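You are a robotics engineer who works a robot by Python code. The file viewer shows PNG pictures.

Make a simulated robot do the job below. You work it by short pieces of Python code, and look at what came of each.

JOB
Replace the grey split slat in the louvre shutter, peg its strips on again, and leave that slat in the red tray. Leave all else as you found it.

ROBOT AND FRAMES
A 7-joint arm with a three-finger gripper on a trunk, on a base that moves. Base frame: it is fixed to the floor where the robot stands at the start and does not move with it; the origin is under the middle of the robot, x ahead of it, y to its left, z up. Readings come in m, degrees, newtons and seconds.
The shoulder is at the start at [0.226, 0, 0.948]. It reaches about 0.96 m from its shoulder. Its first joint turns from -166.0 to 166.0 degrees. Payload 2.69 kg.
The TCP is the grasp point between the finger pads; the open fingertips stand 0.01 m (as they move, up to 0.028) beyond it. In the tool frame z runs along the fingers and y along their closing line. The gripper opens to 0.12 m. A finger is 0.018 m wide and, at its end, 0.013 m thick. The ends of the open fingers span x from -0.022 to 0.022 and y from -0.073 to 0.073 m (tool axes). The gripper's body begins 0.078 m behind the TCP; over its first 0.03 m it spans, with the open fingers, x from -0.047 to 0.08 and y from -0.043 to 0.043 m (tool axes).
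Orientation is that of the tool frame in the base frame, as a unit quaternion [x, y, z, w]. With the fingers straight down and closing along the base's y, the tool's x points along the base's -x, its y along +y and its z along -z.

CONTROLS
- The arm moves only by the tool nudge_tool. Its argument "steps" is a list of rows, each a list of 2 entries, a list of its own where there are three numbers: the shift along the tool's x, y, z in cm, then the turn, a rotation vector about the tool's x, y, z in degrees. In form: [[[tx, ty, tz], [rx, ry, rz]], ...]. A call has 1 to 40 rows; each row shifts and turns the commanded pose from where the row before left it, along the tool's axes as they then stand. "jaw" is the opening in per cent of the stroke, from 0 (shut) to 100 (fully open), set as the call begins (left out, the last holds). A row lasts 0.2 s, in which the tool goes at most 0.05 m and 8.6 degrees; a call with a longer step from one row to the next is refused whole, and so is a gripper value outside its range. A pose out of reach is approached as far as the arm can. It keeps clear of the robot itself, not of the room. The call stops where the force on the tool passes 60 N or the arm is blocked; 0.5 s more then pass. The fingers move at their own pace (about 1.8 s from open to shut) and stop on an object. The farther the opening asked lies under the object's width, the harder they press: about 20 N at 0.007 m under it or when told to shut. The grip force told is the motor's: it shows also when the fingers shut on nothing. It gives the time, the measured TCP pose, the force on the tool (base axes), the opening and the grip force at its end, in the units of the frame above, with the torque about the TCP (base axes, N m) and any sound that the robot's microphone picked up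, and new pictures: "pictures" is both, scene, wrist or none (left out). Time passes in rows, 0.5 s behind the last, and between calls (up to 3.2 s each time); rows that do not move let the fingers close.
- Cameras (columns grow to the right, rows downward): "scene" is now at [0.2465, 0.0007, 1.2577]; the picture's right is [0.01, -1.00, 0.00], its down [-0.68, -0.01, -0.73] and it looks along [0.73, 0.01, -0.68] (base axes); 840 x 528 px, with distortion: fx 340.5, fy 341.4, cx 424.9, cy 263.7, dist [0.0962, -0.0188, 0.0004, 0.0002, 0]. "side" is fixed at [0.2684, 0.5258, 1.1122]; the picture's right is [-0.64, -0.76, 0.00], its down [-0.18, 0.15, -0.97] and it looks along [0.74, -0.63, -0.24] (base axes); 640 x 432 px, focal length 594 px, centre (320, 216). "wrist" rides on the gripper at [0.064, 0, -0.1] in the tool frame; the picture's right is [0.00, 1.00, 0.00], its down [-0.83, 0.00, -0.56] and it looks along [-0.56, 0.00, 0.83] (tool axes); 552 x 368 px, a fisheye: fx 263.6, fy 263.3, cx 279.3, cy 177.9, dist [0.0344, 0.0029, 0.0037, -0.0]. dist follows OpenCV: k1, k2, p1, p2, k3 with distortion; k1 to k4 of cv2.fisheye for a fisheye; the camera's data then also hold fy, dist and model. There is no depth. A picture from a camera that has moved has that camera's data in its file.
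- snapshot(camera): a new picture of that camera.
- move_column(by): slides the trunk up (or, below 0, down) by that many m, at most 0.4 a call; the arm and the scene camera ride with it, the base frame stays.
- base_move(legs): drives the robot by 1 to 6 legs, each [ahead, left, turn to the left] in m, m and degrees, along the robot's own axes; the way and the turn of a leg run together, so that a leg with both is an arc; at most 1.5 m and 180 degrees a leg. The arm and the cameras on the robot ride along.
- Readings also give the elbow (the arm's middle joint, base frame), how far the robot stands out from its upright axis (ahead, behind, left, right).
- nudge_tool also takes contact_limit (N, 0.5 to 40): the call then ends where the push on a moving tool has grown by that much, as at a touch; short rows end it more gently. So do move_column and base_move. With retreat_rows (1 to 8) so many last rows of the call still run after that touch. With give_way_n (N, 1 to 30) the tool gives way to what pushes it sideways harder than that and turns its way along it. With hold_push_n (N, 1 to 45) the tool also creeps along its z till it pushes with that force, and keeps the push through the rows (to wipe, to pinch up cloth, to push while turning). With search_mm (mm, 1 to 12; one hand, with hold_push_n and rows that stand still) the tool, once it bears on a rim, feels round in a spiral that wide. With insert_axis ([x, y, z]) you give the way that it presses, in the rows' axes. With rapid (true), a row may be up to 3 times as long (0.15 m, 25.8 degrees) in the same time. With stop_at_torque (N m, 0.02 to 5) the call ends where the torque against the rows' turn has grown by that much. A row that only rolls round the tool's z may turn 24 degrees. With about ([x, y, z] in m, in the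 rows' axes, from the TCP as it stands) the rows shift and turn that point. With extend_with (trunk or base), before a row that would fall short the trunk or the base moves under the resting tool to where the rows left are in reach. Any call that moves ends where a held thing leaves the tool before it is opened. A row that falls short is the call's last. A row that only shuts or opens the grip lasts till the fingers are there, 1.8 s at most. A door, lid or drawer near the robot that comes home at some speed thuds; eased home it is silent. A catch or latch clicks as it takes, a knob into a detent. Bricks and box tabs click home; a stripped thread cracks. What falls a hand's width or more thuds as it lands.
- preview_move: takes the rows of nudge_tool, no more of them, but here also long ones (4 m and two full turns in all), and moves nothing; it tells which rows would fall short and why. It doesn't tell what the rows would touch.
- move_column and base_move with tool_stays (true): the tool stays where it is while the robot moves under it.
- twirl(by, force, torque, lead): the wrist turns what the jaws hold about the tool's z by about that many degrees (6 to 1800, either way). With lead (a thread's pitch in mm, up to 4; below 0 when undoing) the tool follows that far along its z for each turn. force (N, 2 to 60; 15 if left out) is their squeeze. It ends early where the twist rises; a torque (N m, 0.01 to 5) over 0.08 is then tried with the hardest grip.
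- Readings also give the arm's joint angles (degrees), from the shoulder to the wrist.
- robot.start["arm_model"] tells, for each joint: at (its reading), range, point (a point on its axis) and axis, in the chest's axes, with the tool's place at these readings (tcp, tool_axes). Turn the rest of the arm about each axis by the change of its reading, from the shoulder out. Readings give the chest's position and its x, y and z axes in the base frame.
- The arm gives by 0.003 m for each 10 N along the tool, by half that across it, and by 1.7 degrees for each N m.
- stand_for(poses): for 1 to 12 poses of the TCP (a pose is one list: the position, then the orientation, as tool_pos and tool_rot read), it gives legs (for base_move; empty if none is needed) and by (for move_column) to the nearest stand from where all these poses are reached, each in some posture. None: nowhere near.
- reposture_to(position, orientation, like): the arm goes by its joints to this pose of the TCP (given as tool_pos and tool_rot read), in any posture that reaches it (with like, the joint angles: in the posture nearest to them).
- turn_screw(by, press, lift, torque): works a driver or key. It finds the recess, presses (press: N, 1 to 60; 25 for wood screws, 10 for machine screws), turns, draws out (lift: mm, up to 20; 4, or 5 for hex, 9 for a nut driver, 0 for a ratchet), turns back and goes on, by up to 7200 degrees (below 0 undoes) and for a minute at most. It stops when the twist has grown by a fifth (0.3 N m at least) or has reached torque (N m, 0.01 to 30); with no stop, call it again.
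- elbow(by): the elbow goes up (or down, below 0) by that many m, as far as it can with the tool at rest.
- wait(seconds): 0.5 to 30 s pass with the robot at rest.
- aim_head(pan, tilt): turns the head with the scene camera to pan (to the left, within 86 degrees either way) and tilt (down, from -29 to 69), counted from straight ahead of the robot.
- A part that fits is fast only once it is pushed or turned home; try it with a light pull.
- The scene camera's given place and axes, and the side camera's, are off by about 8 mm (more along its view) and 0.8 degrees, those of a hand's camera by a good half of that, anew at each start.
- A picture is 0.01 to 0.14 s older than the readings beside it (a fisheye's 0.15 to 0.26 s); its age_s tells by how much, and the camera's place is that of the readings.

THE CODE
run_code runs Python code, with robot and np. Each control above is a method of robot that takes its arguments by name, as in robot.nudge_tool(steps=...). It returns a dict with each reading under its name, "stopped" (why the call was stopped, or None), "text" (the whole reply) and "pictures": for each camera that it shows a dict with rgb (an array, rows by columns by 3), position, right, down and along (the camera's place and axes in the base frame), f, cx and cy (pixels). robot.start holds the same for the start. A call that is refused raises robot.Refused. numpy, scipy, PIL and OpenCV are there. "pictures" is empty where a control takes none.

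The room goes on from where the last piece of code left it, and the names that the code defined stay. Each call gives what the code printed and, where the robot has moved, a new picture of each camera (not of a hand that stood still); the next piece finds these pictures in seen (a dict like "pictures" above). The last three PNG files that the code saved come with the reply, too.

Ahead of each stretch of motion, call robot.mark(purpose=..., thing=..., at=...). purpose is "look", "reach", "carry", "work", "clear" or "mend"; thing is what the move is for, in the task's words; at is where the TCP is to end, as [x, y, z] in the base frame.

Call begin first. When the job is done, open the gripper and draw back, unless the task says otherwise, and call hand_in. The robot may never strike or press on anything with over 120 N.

Request:
begin()

```text
The code runs in /workdir/runs/start0.
t: 0.0
tool_pos: [0.5733, -0.019, 1.026]
tool_rot: [0.001, 1.0, 0.0, 0.0]
force: [0.0, -0.2, -0.5]
torque: [-0.01, -0.04, -0.01]
grip_width: 0.1198
grasp_force: 0.0
joint angles: [-58.7, 111.0, 52.7, 110.6, 54.3, 113.8, 113.3]
elbow: [0.4224, 0.2688, 1.0934]
trunk travel left (down, up): [-0.525, 0.088]
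robot x, y, heading: [-0.0002, 0.0008, -0.0]
stands out: [0.621, 0.306, 0.334, 0.306]
chest position: [0.1252, -0.0002, 0.9477]
chest axes: [[1.0, 0.0, 0.0], [0.0, 1.0, 0.0], [0.0, 0.0, 1.0]]
head pan, tilt: [0.4, 43.0]
at 0 s; pictures: scene, wrist, side
```

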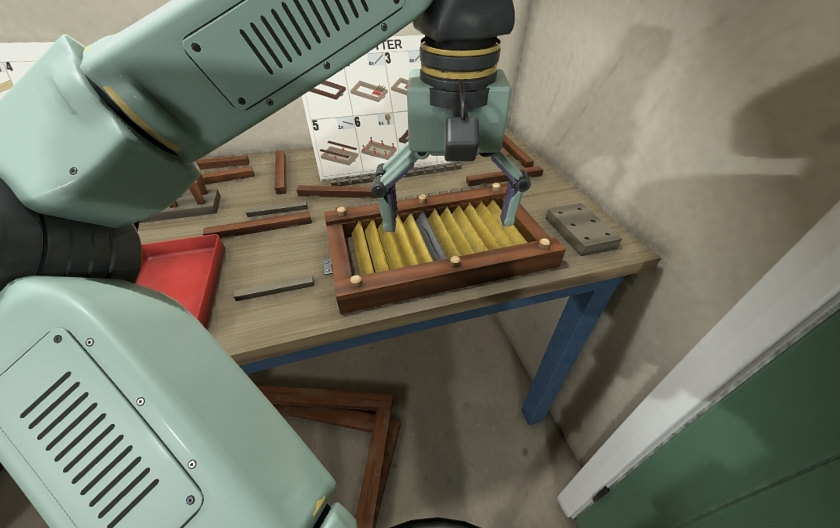

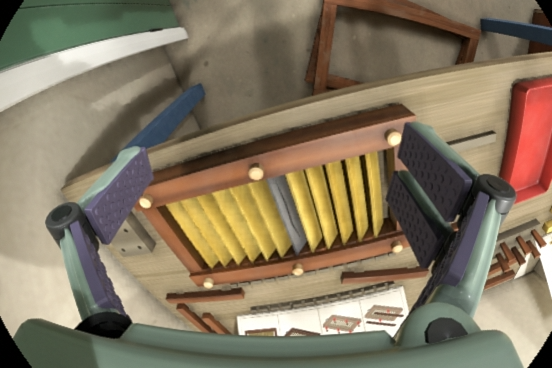

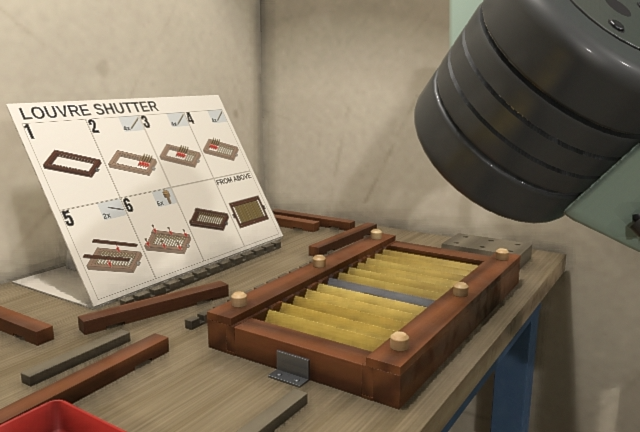

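```python
import numpy as np, cv2, os
from PIL import Image
print(robot.start.keys())
P=robot.start['pictures']
for k,v in P.items():
    print(k,{a:(b if a!='rgb' else b.shape) for a,b in v.items()})
print(robot.start['arm_model'])
def crop(p,box,s,name):
    im=Image.fromarray(p['rgb'] if isinstance(p,dict) else p).crop(box)
    im=im.resize((im.width*s,im.height*s),Image.BICUBIC); im.save(name)
crop(P['scene'],(300,150,660,330),4,'a.png')
crop(P['side'],(0,80,320,320),4,'b.png')
crop(P['side'],(180,200,580,432),4,'c.png')
```

```text
dict_keys(['stopped', 'text', 't', 'tool_pos', 'tool_rot', 'force', 'torque', 'grip_width', 'grasp_force', 'joint angles', 'elbow', 'trunk travel left (down, up)', 'robot x, y, heading', 'stands out', 'chest position', 'chest axes', 'head pan, tilt', 'pictures', 'arm_model'])
scene {'position': array([2.4650e-01, 7.0000e-04, 1.2577e+00]), 'right': array([ 0.0076, -1.    ,  0.    ]), 'down': array([-0.6826, -0.0052, -0.7308]), 'along': array([ 0.7308,  0.0055, -0.6826]), 'f': 340.5, 'cx': 424.9, 'cy': 263.7, 'fy': 341.4, 'dist': array([ 0.0962, -0.0188,  0.0004,  0.0002,  0.    ]), 'model': 'radial', 'age_s': 0.044, 'rgb': (528, 840, 3)}
wrist {'position': array([ 0.5118, -0.0171,  1.1247]), 'right': array([-3.5e-03,  1.0e+00,  2.0e-04]), 'down': array([0.8314, 0.0028, 0.5557]), 'along': array([ 0.5557,  0.0021, -0.8314]), 'f': 263.6, 'cx': 279.3, 'cy': 177.9, 'fy': 263.3, 'dist': array([ 0.0344,  0.0029,  0.0037, -0.    ]), 'model': 'fisheye', 'age_s': 0.249, 'rgb': (368, 552, 3)}
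side {'position': array([0.2684, 0.5258, 1.1122]), 'right': array([-0.6443, -0.7648,  0.    ]), 'down': array([-0.1827,  0.154 , -0.971 ]), 'along': array([ 0.7426, -0.6256, -0.239 ]), 'f': 593.5, 'cx': 320.0, 'cy': 216.0, 'age_s': 0.089, 'rgb': (432, 640, 3)}
{'at': [-58.72, 110.97, 52.74, 110.58, 54.33, 113.77, 113.28], 'range': [[-164.0, 164.0], [-66.0, 124.0], [-147.0, 147.0], [2.0, 147.0], [-164.0, 164.0], [-115.0, 115.0], [-172.0, 172.0]], 'point': [[0.1, 0.0, 0.1], [0.1, 0.0, 0.0], [0.1524, 0.0862, 0.0386], [0.2946, 0.2662, 0.1488], [0.3592, 0.1883, 0.2141], [0.4476, -0.0175, 0.3129], [0.4476, -0.0176, 0.2429]], 'axis': [[0.0, 0.0, -1.0], [0.8546, -0.5192, 0.0], [0.4849, 0.798, 0.3578], [0.6653, -0.071, -0.7432], [0.361, -0.8407, 0.4035], [0.9188, 0.3947, 0.0003], [0.0005, -0.0004, -1.0]], 'slides': [False, False, False, False, False, False, False], 'tcp': [0.4477, -0.0176, 0.0775], 'tool_axes': [[-1.0, 0.0006, -0.0005], [0.0006, 1.0, -0.0004], [0.0005, -0.0004, -1.0]]}
at 0 s; pictures: a.png, b.png, c.png
```

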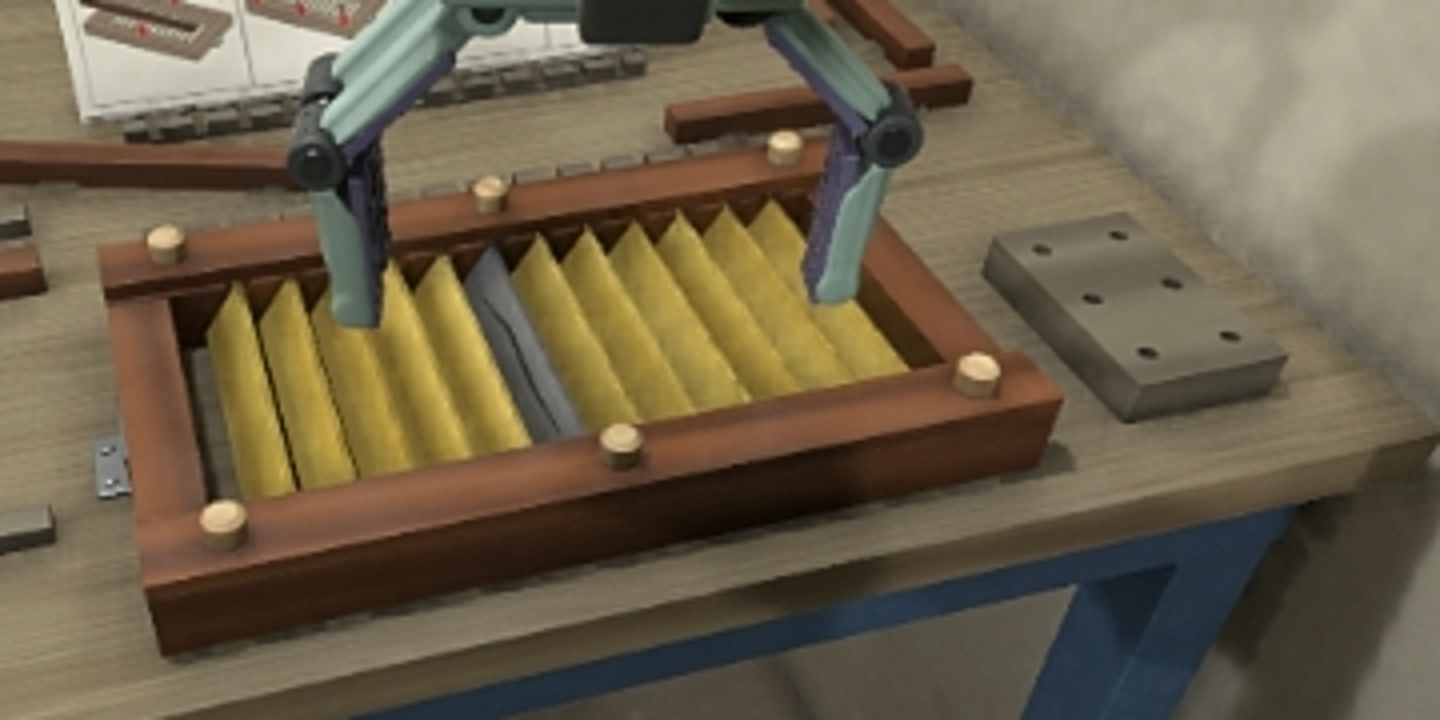

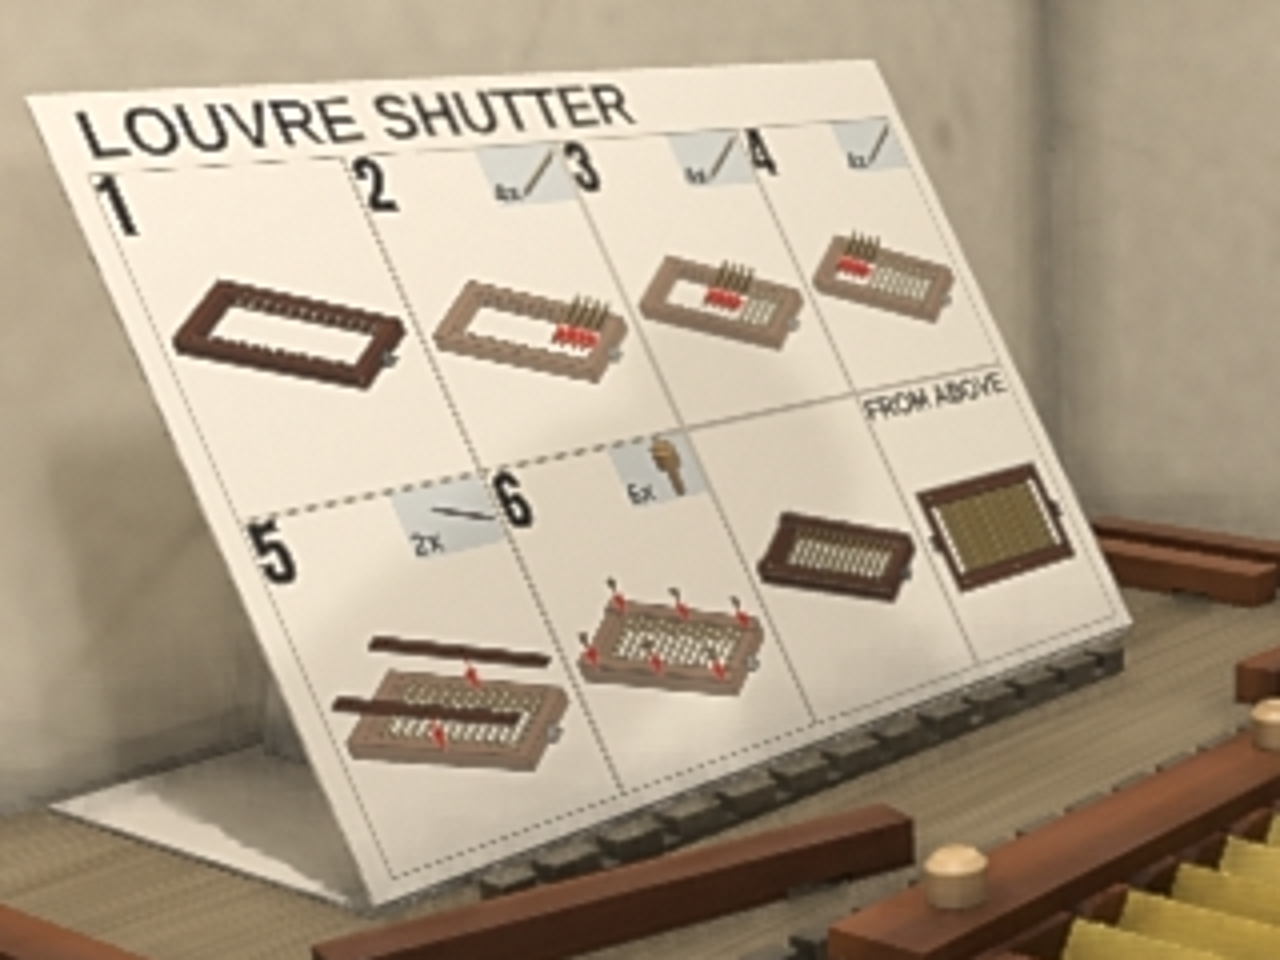

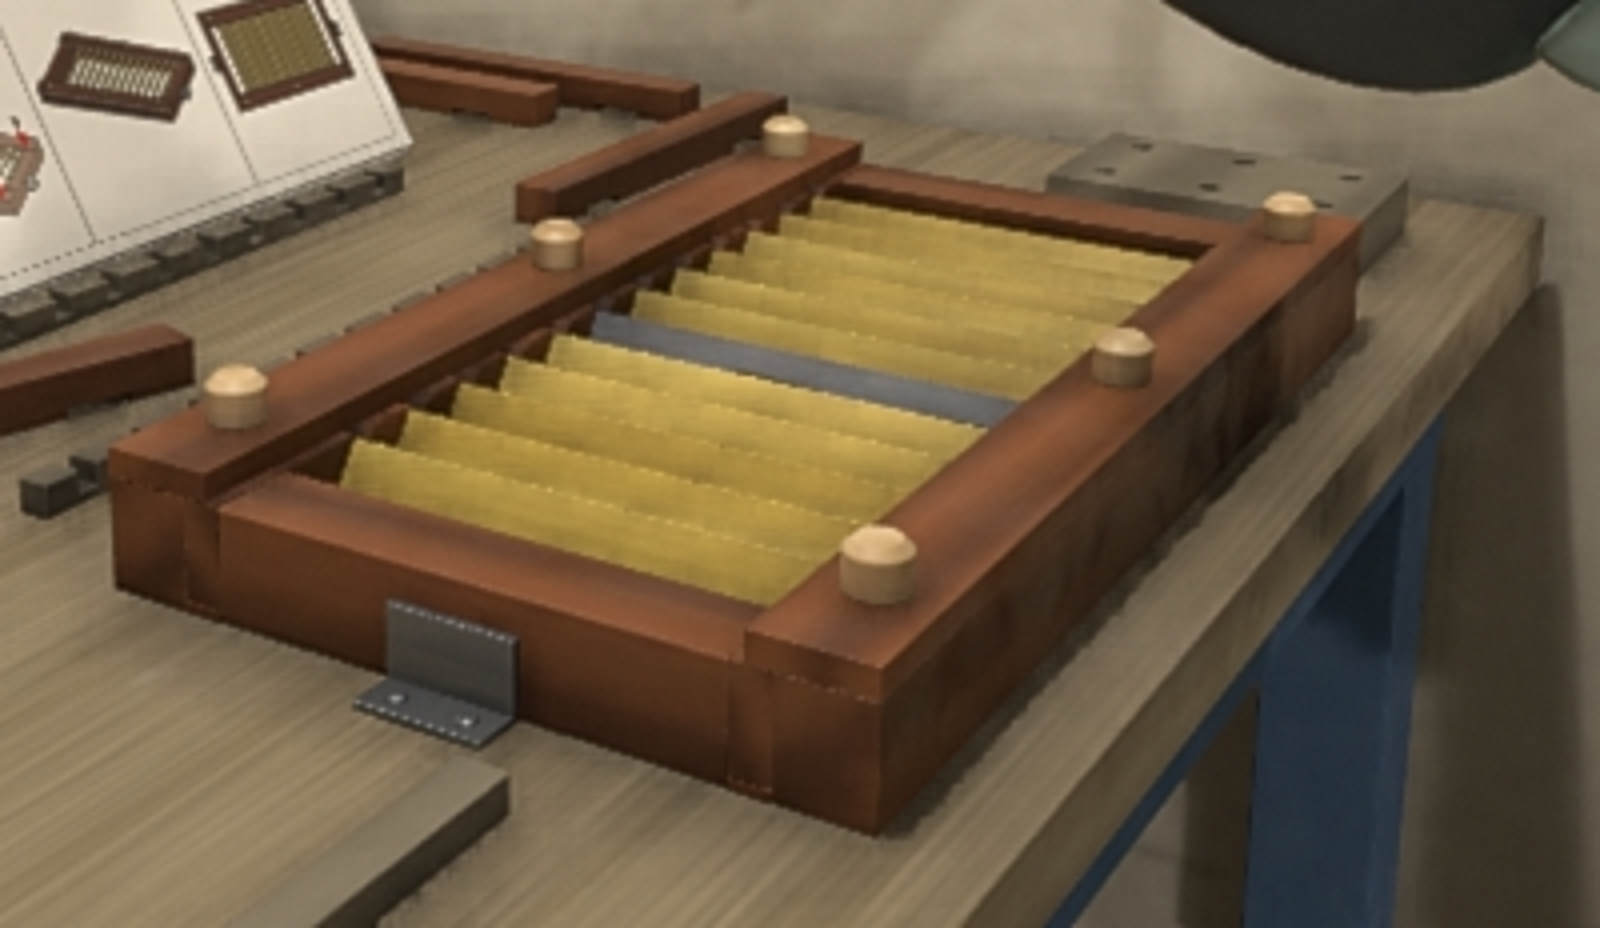

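```python
crop(P['scene'],(100,130,360,340),5,'a.png')
crop(P['wrist'],(0,0,552,368),3,'b.png')
crop(P['side'],(0,260,320,432),5,'c.png')
```

```text
at 0 s; pictures: a.png, b.png, c.png
```

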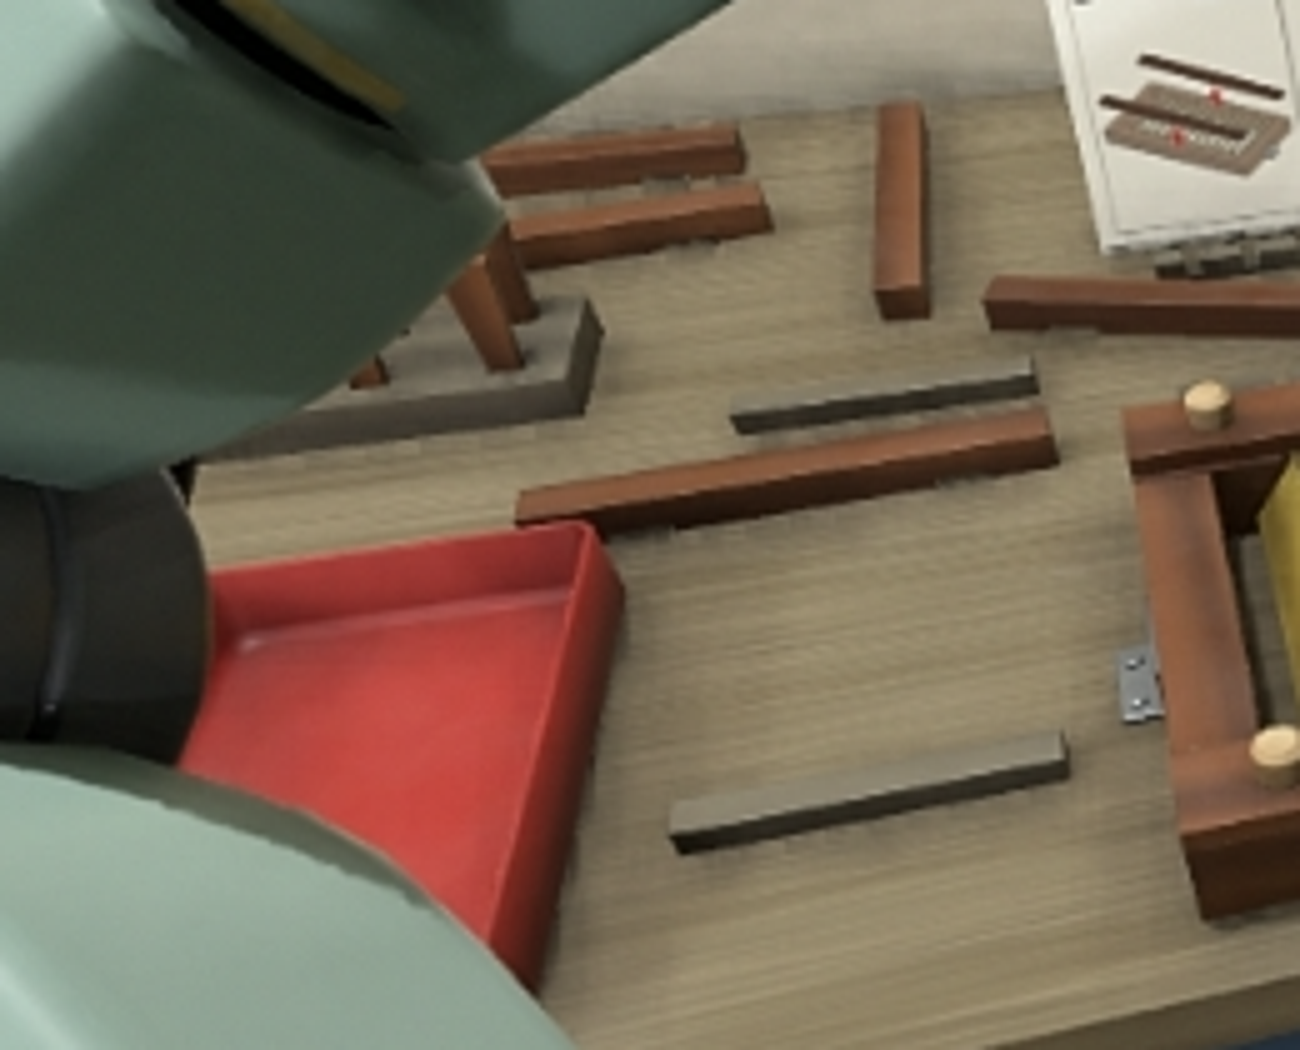

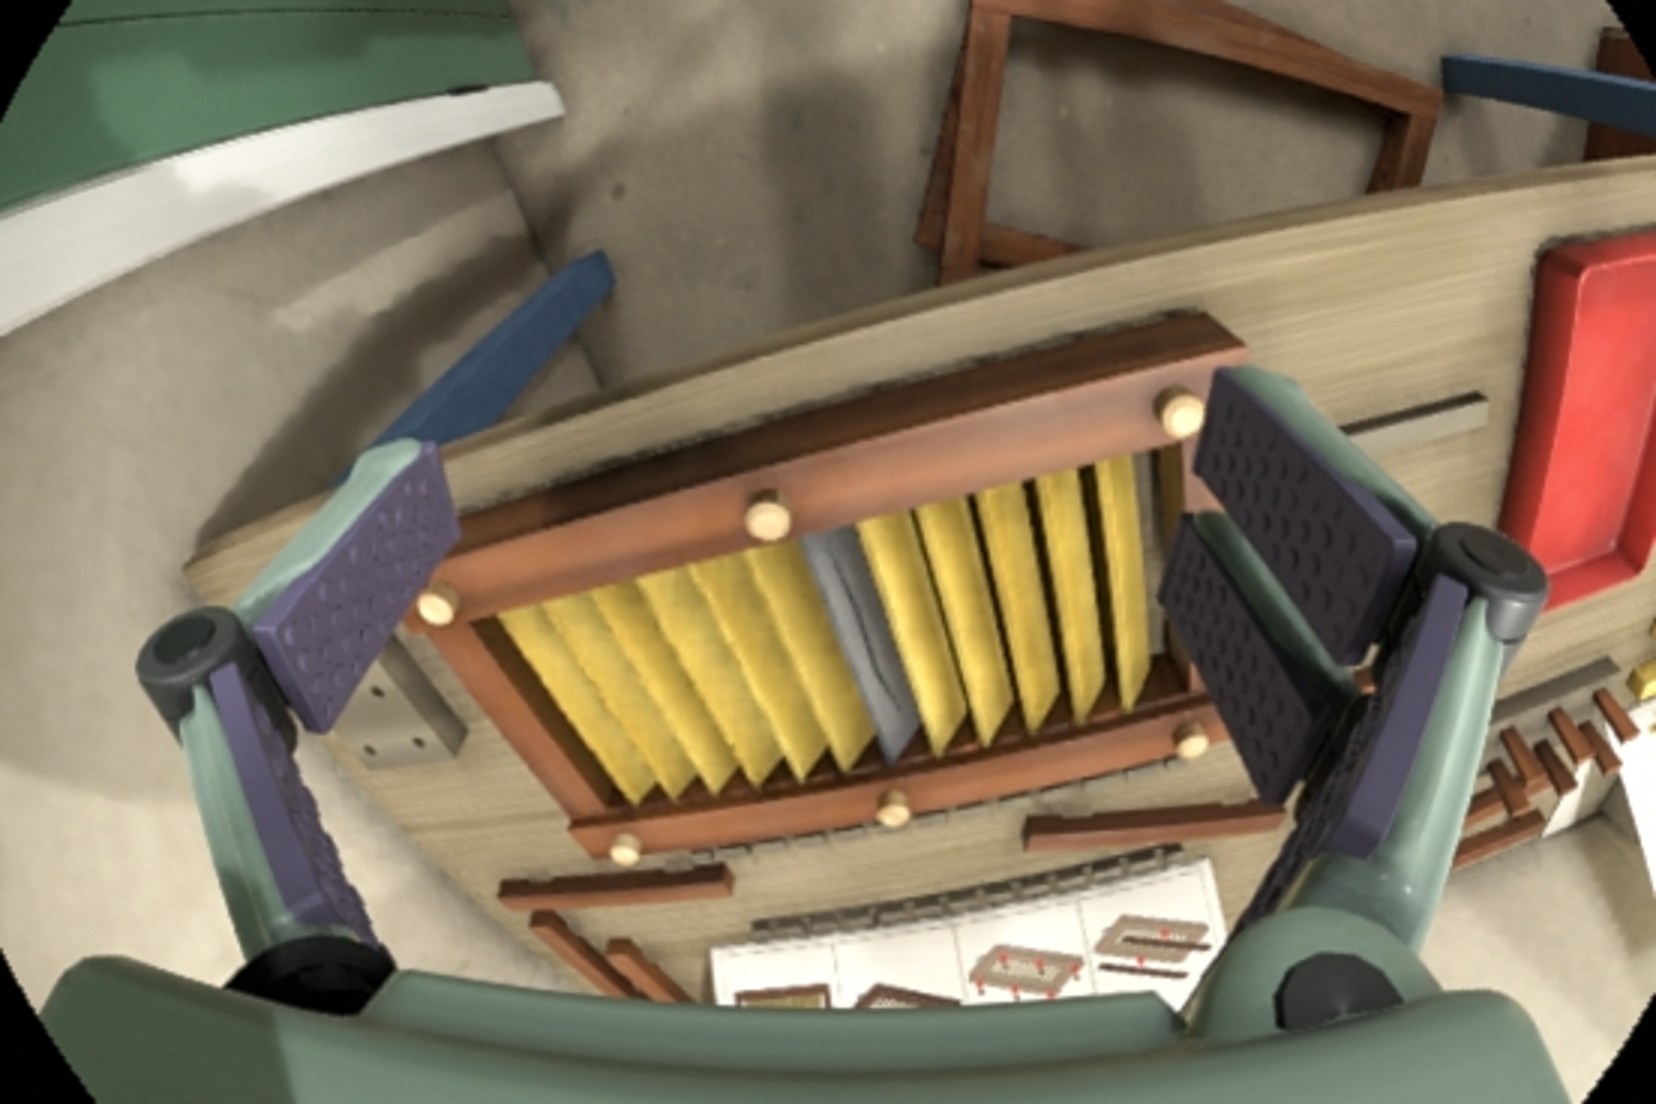

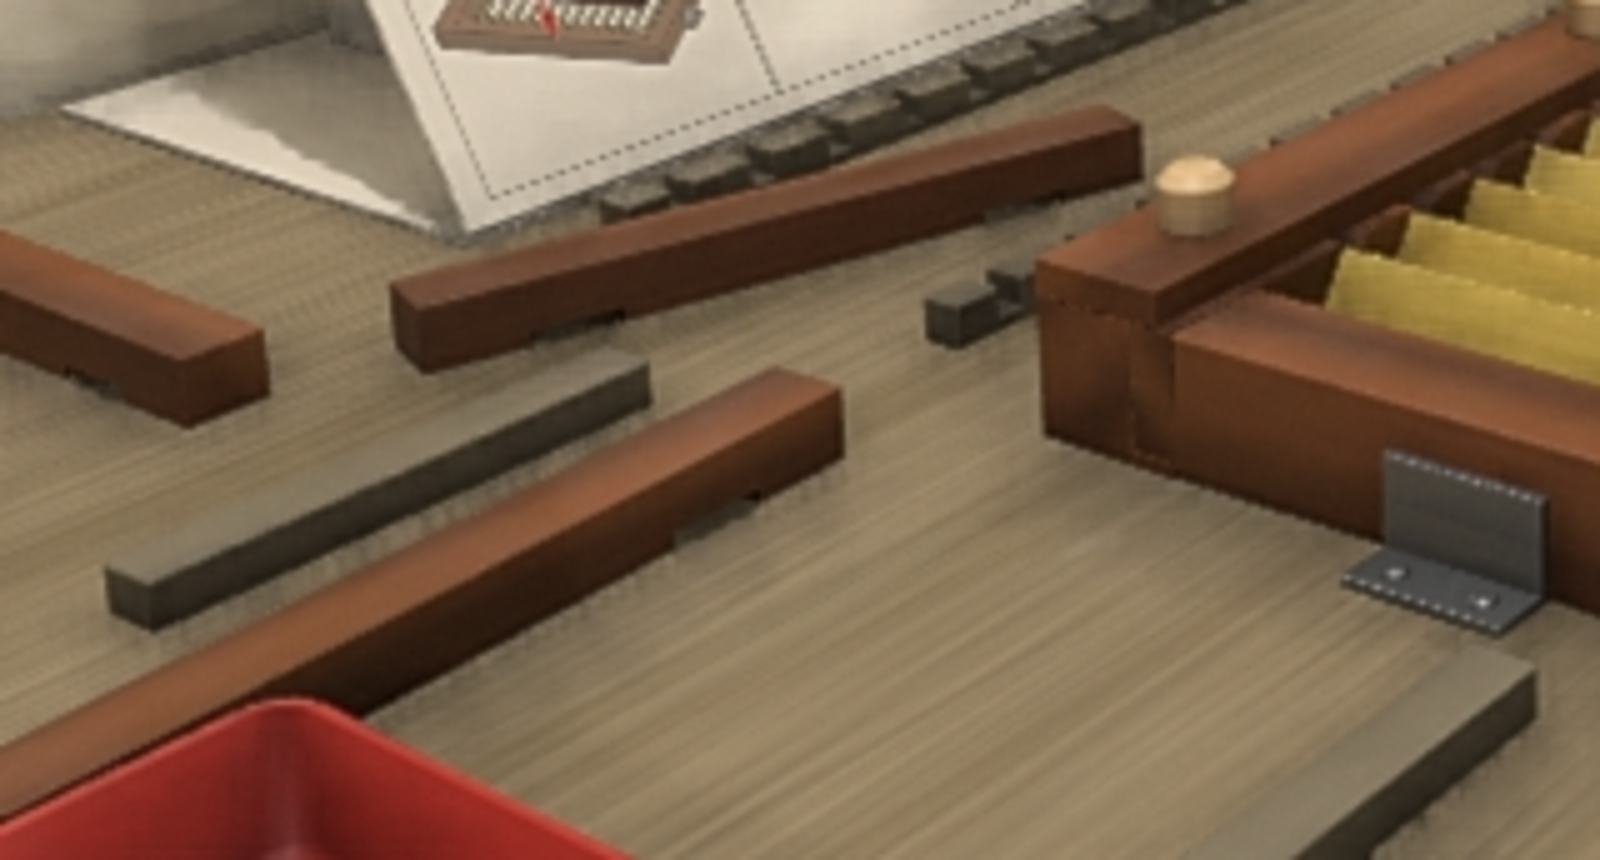

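```python
from scipy.spatial.transform import Rotation as Rot
from scipy.optimize import least_squares
np.set_printoptions(precision=4,suppress=True,linewidth=160)
def Kof(p): return np.array([[p['f'],0,p['cx']],[0,p.get('fy',p['f']),p['cy']],[0,0,1.]])
def Rof(p):
    R=np.array([p['right'],p['down'],p['along']],float).T
    U,_,V=np.linalg.svd(R); return U@V
def ray(p,uv):
    uv=np.array(uv,float).reshape(-1,1,2); K=Kof(p)
    m=p.get('model')
    if m=='fisheye': n=cv2.fisheye.undistortPoints(uv,K,np.array(p['dist'],float))
    elif m=='radial': n=cv2.undistortPointsIter(uv,K,np.array(p['dist'],float),None,None,(3,100,1e-9))
    else: n=cv2.undistortPoints(uv,K,None)
    n=n.reshape(-1,2); d=np.c_[n,np.ones(len(n))]@Rof(p).T
    d/=np.linalg.norm(d,axis=1)[:,None]
    return d[0] if len(d)==1 else d
def proj(p,X):
    X=np.array(X,float).reshape(-1,3); c=(X-np.array(p['position']))@Rof(p); K=Kof(p); m=p.get('model')
    if m=='fisheye':
        r=np.hypot(c[:,0],c[:,1]); th=np.arctan2(r,c[:,2]); k=p['dist']
        td=th*(1+k[0]*th**2+k[1]*th**4+k[2]*th**6+k[3]*th**8); s=td/np.maximum(r,1e-12)
        x=c[:,0]*s;y=c[:,1]*s
    else:
        x=c[:,0]/c[:,2];y=c[:,1]/c[:,2]
        if m=='radial':
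            k1,k2,p1,p2,k3=p['dist']; r2=x*x+y*y; f=1+k1*r2+k2*r2**2+k3*r2**3
            x,y=x*f+2*p1*x*y+p2*(r2+2*x*x), y*f+p1*(r2+2*y*y)+2*p2*x*y
    o=np.c_[K[0,0]*x+K[0,2],K[1,1]*y+K[1,2]]
    return o[0] if len(o)==1 else o
def onz(p,uv,z):
    d=ray(p,uv); o=np.array(p['position'])
    return o+d*((z-o[2])/d[...,2])[...,None] if d.ndim>1 else o+d*(z-o[2])/d[2]
def tri(obs):
    A=np.zeros((3,3));b=np.zeros(3)
    for p,uv in obs:
        d=ray(p,uv);M=np.eye(3)-np.outer(d,d);A+=M;b+=M@np.array(p['position'])
    X=np.linalg.solve(A,b)
    return X,[proj(p,X)-uv for p,uv in obs]
def un(xy,x0,y0,s): return np.array(xy,float)/s+[x0-.5,y0-.5]
names=['FL','FM','FR','NL','NM','NR']
sc=un([(166,238),(490,187),(785,141),(223,517),(621,437),(977,367)],300,150,4)
sd=un([(237,378),(558,229),(786,124),(878,543),(1123,339),(1290,203)],180,200,4)
wr=un([(1192,742),(894,810),(624,852),(1183,415),(768,521),(435,607)],0,0,3)
for i,n in enumerate(names):
    print(n,tri([(P['scene'],sc[i]),(P['side'],sd[i]),(P['wrist'],wr[i])]))
    print('   ',tri([(P['scene'],sc[i]),(P['side'],sd[i])])[0],tri([(P['side'],sd[i]),(P['wrist'],wr[i])])[0])
```

```text
FL (array([0.8298, 0.1771, 0.8582]), [array([-0.4197,  2.0519]), array([ 0.1506, -0.9367]), array([-0.285 ,  1.9549])])
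    [0.8334 0.1764 0.858 ] [0.828  0.1779 0.8568]
FM (array([0.879 , 0.0134, 0.8584]), [array([-0.763 ,  2.2031]), array([-0.0912, -0.9536]), array([-0.8598,  1.9714])])
    [0.8834 0.0113 0.858 ] [0.8762 0.015  0.8573]
FR (array([ 0.9306, -0.1515,  0.8569]), [array([-0.9074,  1.762 ]), array([-0.4788, -0.7664]), array([-1.1984,  1.1593])])
    [ 0.934  -0.1544  0.8566] [ 0.9262 -0.1482  0.857 ]
NL (array([0.6334, 0.1171, 0.8589]), [array([-0.1634,  1.4678]), array([-0.7607, -1.6883]), array([-0.247 ,  0.5854])])
    [0.6343 0.1167 0.8585] [0.6326 0.1174 0.8578]
NM (array([ 0.683 , -0.0465,  0.8591]), [array([-0.7145,  1.2763]), array([-0.8742, -1.3232]), array([-1.218 ,  0.2577])])
    [ 0.6843 -0.0482  0.8582] [ 0.6818 -0.0454  0.8585]
NR (array([ 0.7323, -0.2103,  0.8579]), [array([-0.9009,  1.33  ]), array([-1.0152, -0.808 ]), array([-1.5066,  0.3239])])
    [ 0.7335 -0.2125  0.8576] [ 0.7299 -0.2072  0.8585]
at 0 s; pictures: none, as the robot has not moved
```

```python
S,D,W=P['scene'],P['side'],P['wrist']
# bottom corner near-left
print('NL bottom',tri([(S,un((163,655),300,150,4)),(D,un((878,835),180,200,4)),(W,un((1203,312),0,0,3))]))
print('NL strip top',tri([(S,un((143,587),300,150,4)),(D,un((884,668),180,200,4)),(W,un((1250,350),0,0,3))]))
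print('FL strip top',tri([(S,un((99,247),300,150,4)),(D,un((108,450),180,200,4))]))
print('NR strip top',tri([(S,un((1063,398),300,150,4)),(D,un((1362,222),180,200,4))]))
print('yellow',onz(W,(548,226),0.82))
for n,uv in dict(tabcorner=(660,258),tabfront=(240,362),trayFR=(218,235),trayNR=(205,328),bar1a=(235,297),bar1b=(313,281),bar2a=(247,214),bar2b=(307,205),blk1=(549,209),blk2=(582,203),blk3=(622,239),blk4=(585,246)).items(): print(n,onz(S,uv,0.805))
for n,uv in dict(leg=(532,424),frame=(394,396),door=(565,512),door2=(557,497),wall=(497,320),w2=(580,460)).items(): print(n,onz(S,uv,0.0))
```

```text
NL bottom (array([0.6069, 0.145 , 0.8027]), [array([0.133 , 1.7971]), array([-1.9735, -2.6747]), array([-0.0432,  0.0015])])
NL strip top (array([0.6067, 0.1459, 0.8469]), [array([-0.1117,  1.3406]), array([-2.4976, -2.9228]), array([-0.7027, -1.0377])])
FL strip top (array([0.8434, 0.215 , 0.8438]), [array([0.4509, 1.6992]), array([-1.441, -2.73 ])])
NR strip top (array([ 0.7281, -0.253 ,  0.8436]), [array([0.1953, 1.1749]), array([-0.9348, -1.1629])])
yellow [0.8597 0.664  0.82  ]
tabcorner [ 0.7506 -0.4439  0.805 ]
tabfront [0.5204 0.2716 0.805 ]
trayFR [0.8148 0.4332 0.805 ]
trayNR [0.5809 0.3491 0.805 ]
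bar1a [0.645  0.3306 0.805 ]
bar1b [0.6834 0.2088 0.805 ]
bar2a [0.891  0.4043 0.805 ]
bar2b [0.9306 0.2828 0.805 ]
blk1 [ 0.9181 -0.281   0.805 ]
blk2 [ 0.9419 -0.3622  0.805 ]
blk3 [ 0.8082 -0.3985  0.805 ]
blk4 [ 0.7859 -0.3186  0.805 ]
leg [ 0.7679 -0.374   0.    ]
frame [0.8604 0.1223 0.    ]
door [ 0.525  -0.4109  0.    ]
door2 [ 0.5602 -0.3984  0.    ]
wall [ 1.2194 -0.3216  0.    ]
w2 [ 0.6616 -0.502   0.    ]
at 0 s; pictures: none, as the robot has not moved
```

```python
crop(W,(472,170,552,310),8,'a.png')
crop(S,(0,30,120,130),8,'b.png')
crop(S,(280,20,460,200),6,'c.png')
```

```text
at 0 s; pictures: a.png, b.png, c.png
```

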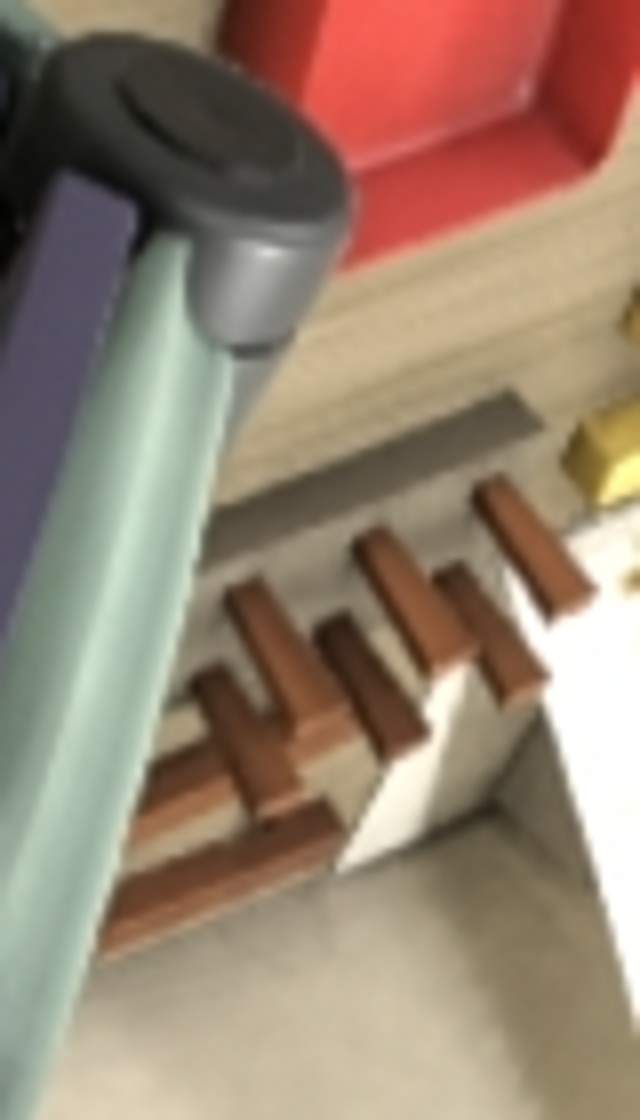

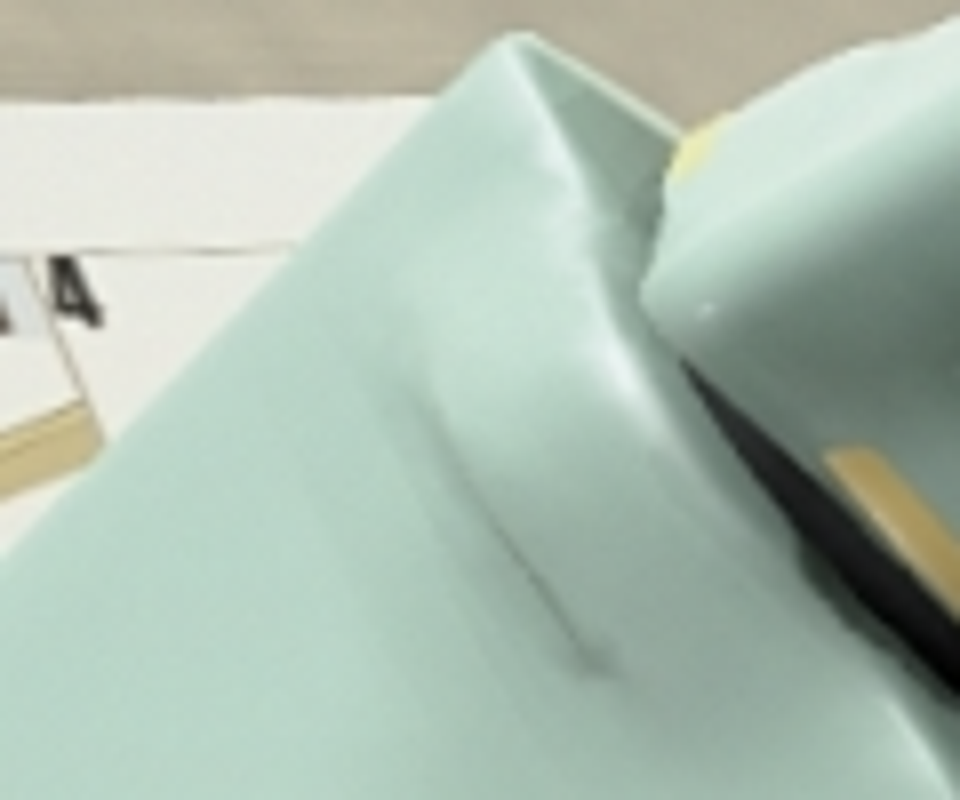

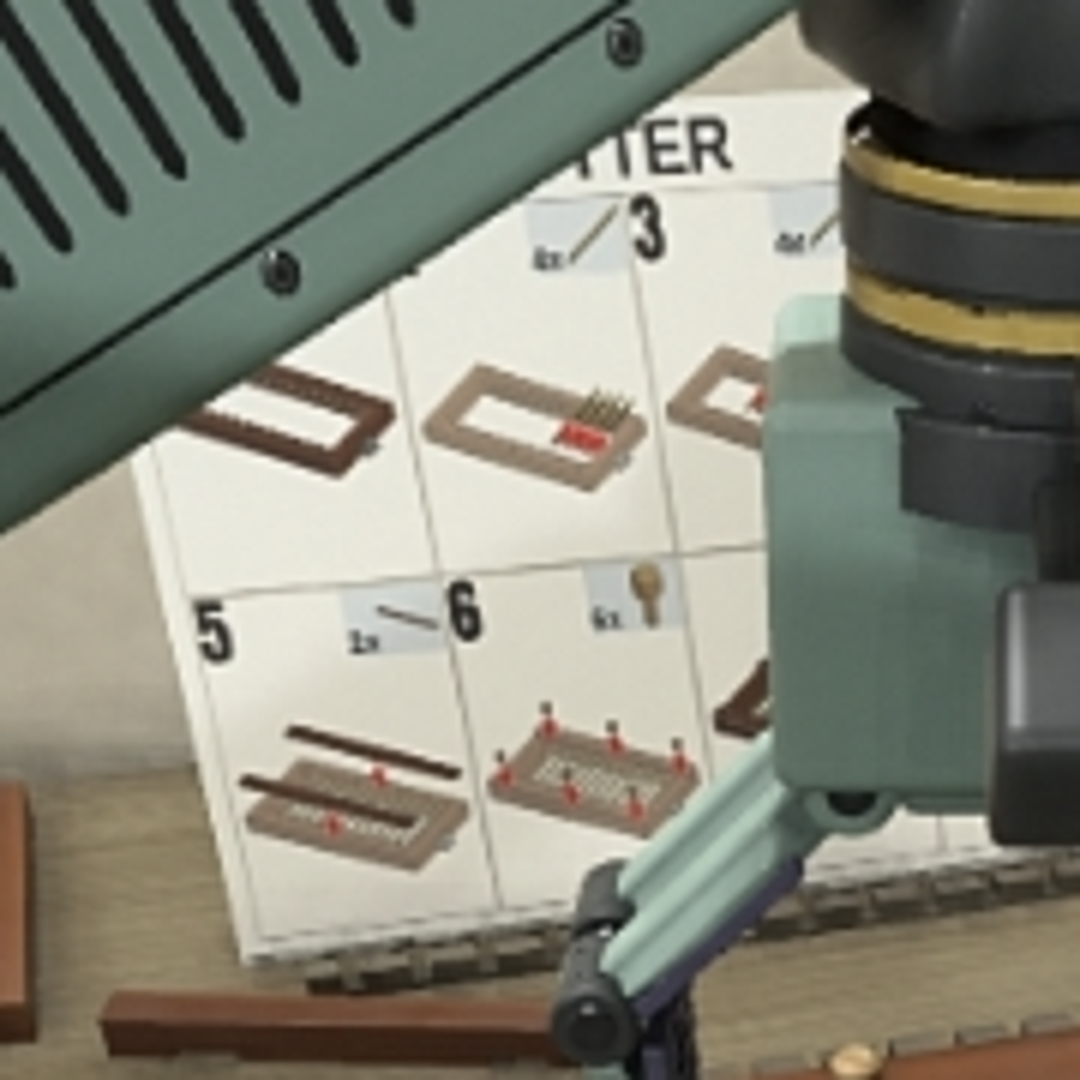

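```python
robot.mark(purpose='look',thing='spare slat',at=[0.5733,-0.019,1.026])
r=robot.aim_head(pan=60,tilt=30)
print(r['text'])
```

```text
t: 1.7
tool_pos: [0.5733, -0.019, 1.026]
tool_rot: [0.001, 1.0, 0.0, 0.0]
force: [0.0, -0.8, 0.5]
torque: [-0.01, -0.02, -0.02]
grip_width: 0.1198
grasp_force: 0.1
joint angles: [-58.7, 111.0, 52.7, 110.6, 54.3, 113.8, 113.3]
elbow: [0.4224, 0.2688, 1.0934]
trunk travel left (down, up): [-0.525, 0.088]
robot x, y, heading: [-0.0002, 0.0008, -0.0]
stands out: [0.621, 0.306, 0.334, 0.306]
chest position: [0.1252, -0.0002, 0.9477]
chest axes: [[1.0, 0.0, 0.0], [0.0, 1.0, 0.0], [0.0, 0.0, 1.0]]
head pan, tilt: [60.0, 30.0]
at 2 s; pictures: scene, wrist, side
```

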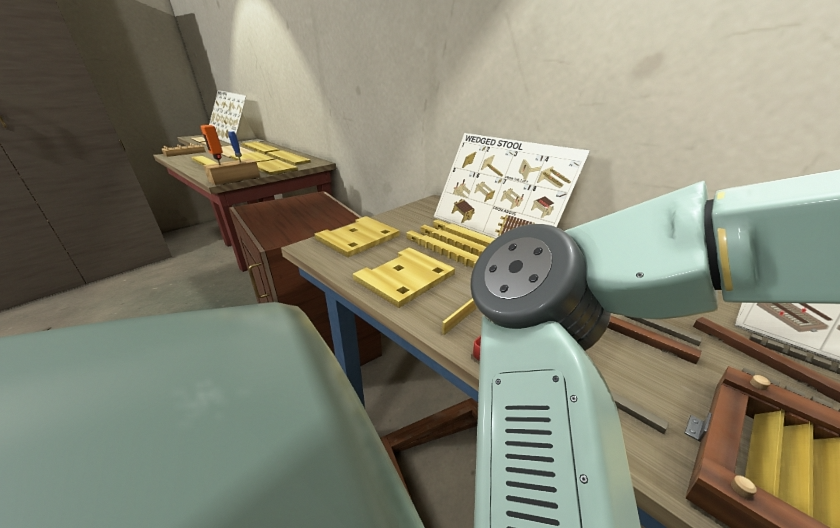

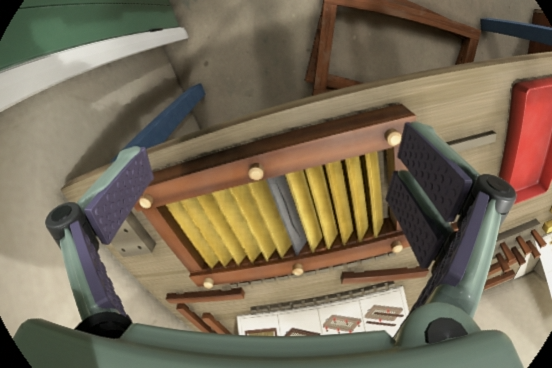

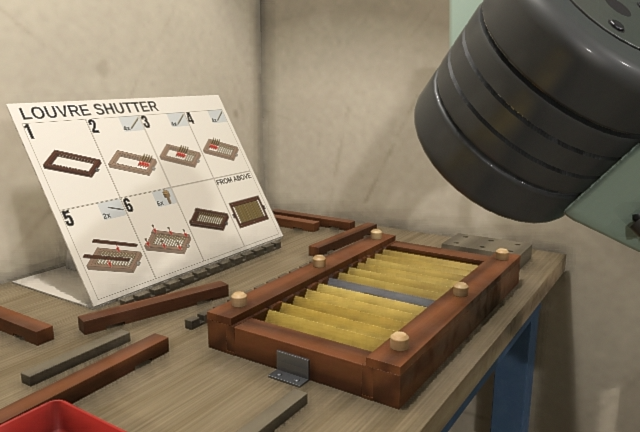

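```python
S2=r['pictures']['scene']
crop(S2,(400,260,520,380),8,'a.png')
crop(S2,(660,330,840,528),6,'b.png')
print(onz(S2,(444,333),0.80),onz(S2,(473,309),0.80),onz(S2,(475,358),0.80),onz(S2,(283,252),0.80),onz(S2,(470,380),0.8))
```

```text
[0.5115 0.5368 0.8   ] [0.6126 0.5717 0.8   ] [0.5248 0.4495 0.8   ] [0.293  1.0735 0.8   ] [0.4855 0.4126 0.8   ]
at 2 s; pictures: a.png, b.png
```

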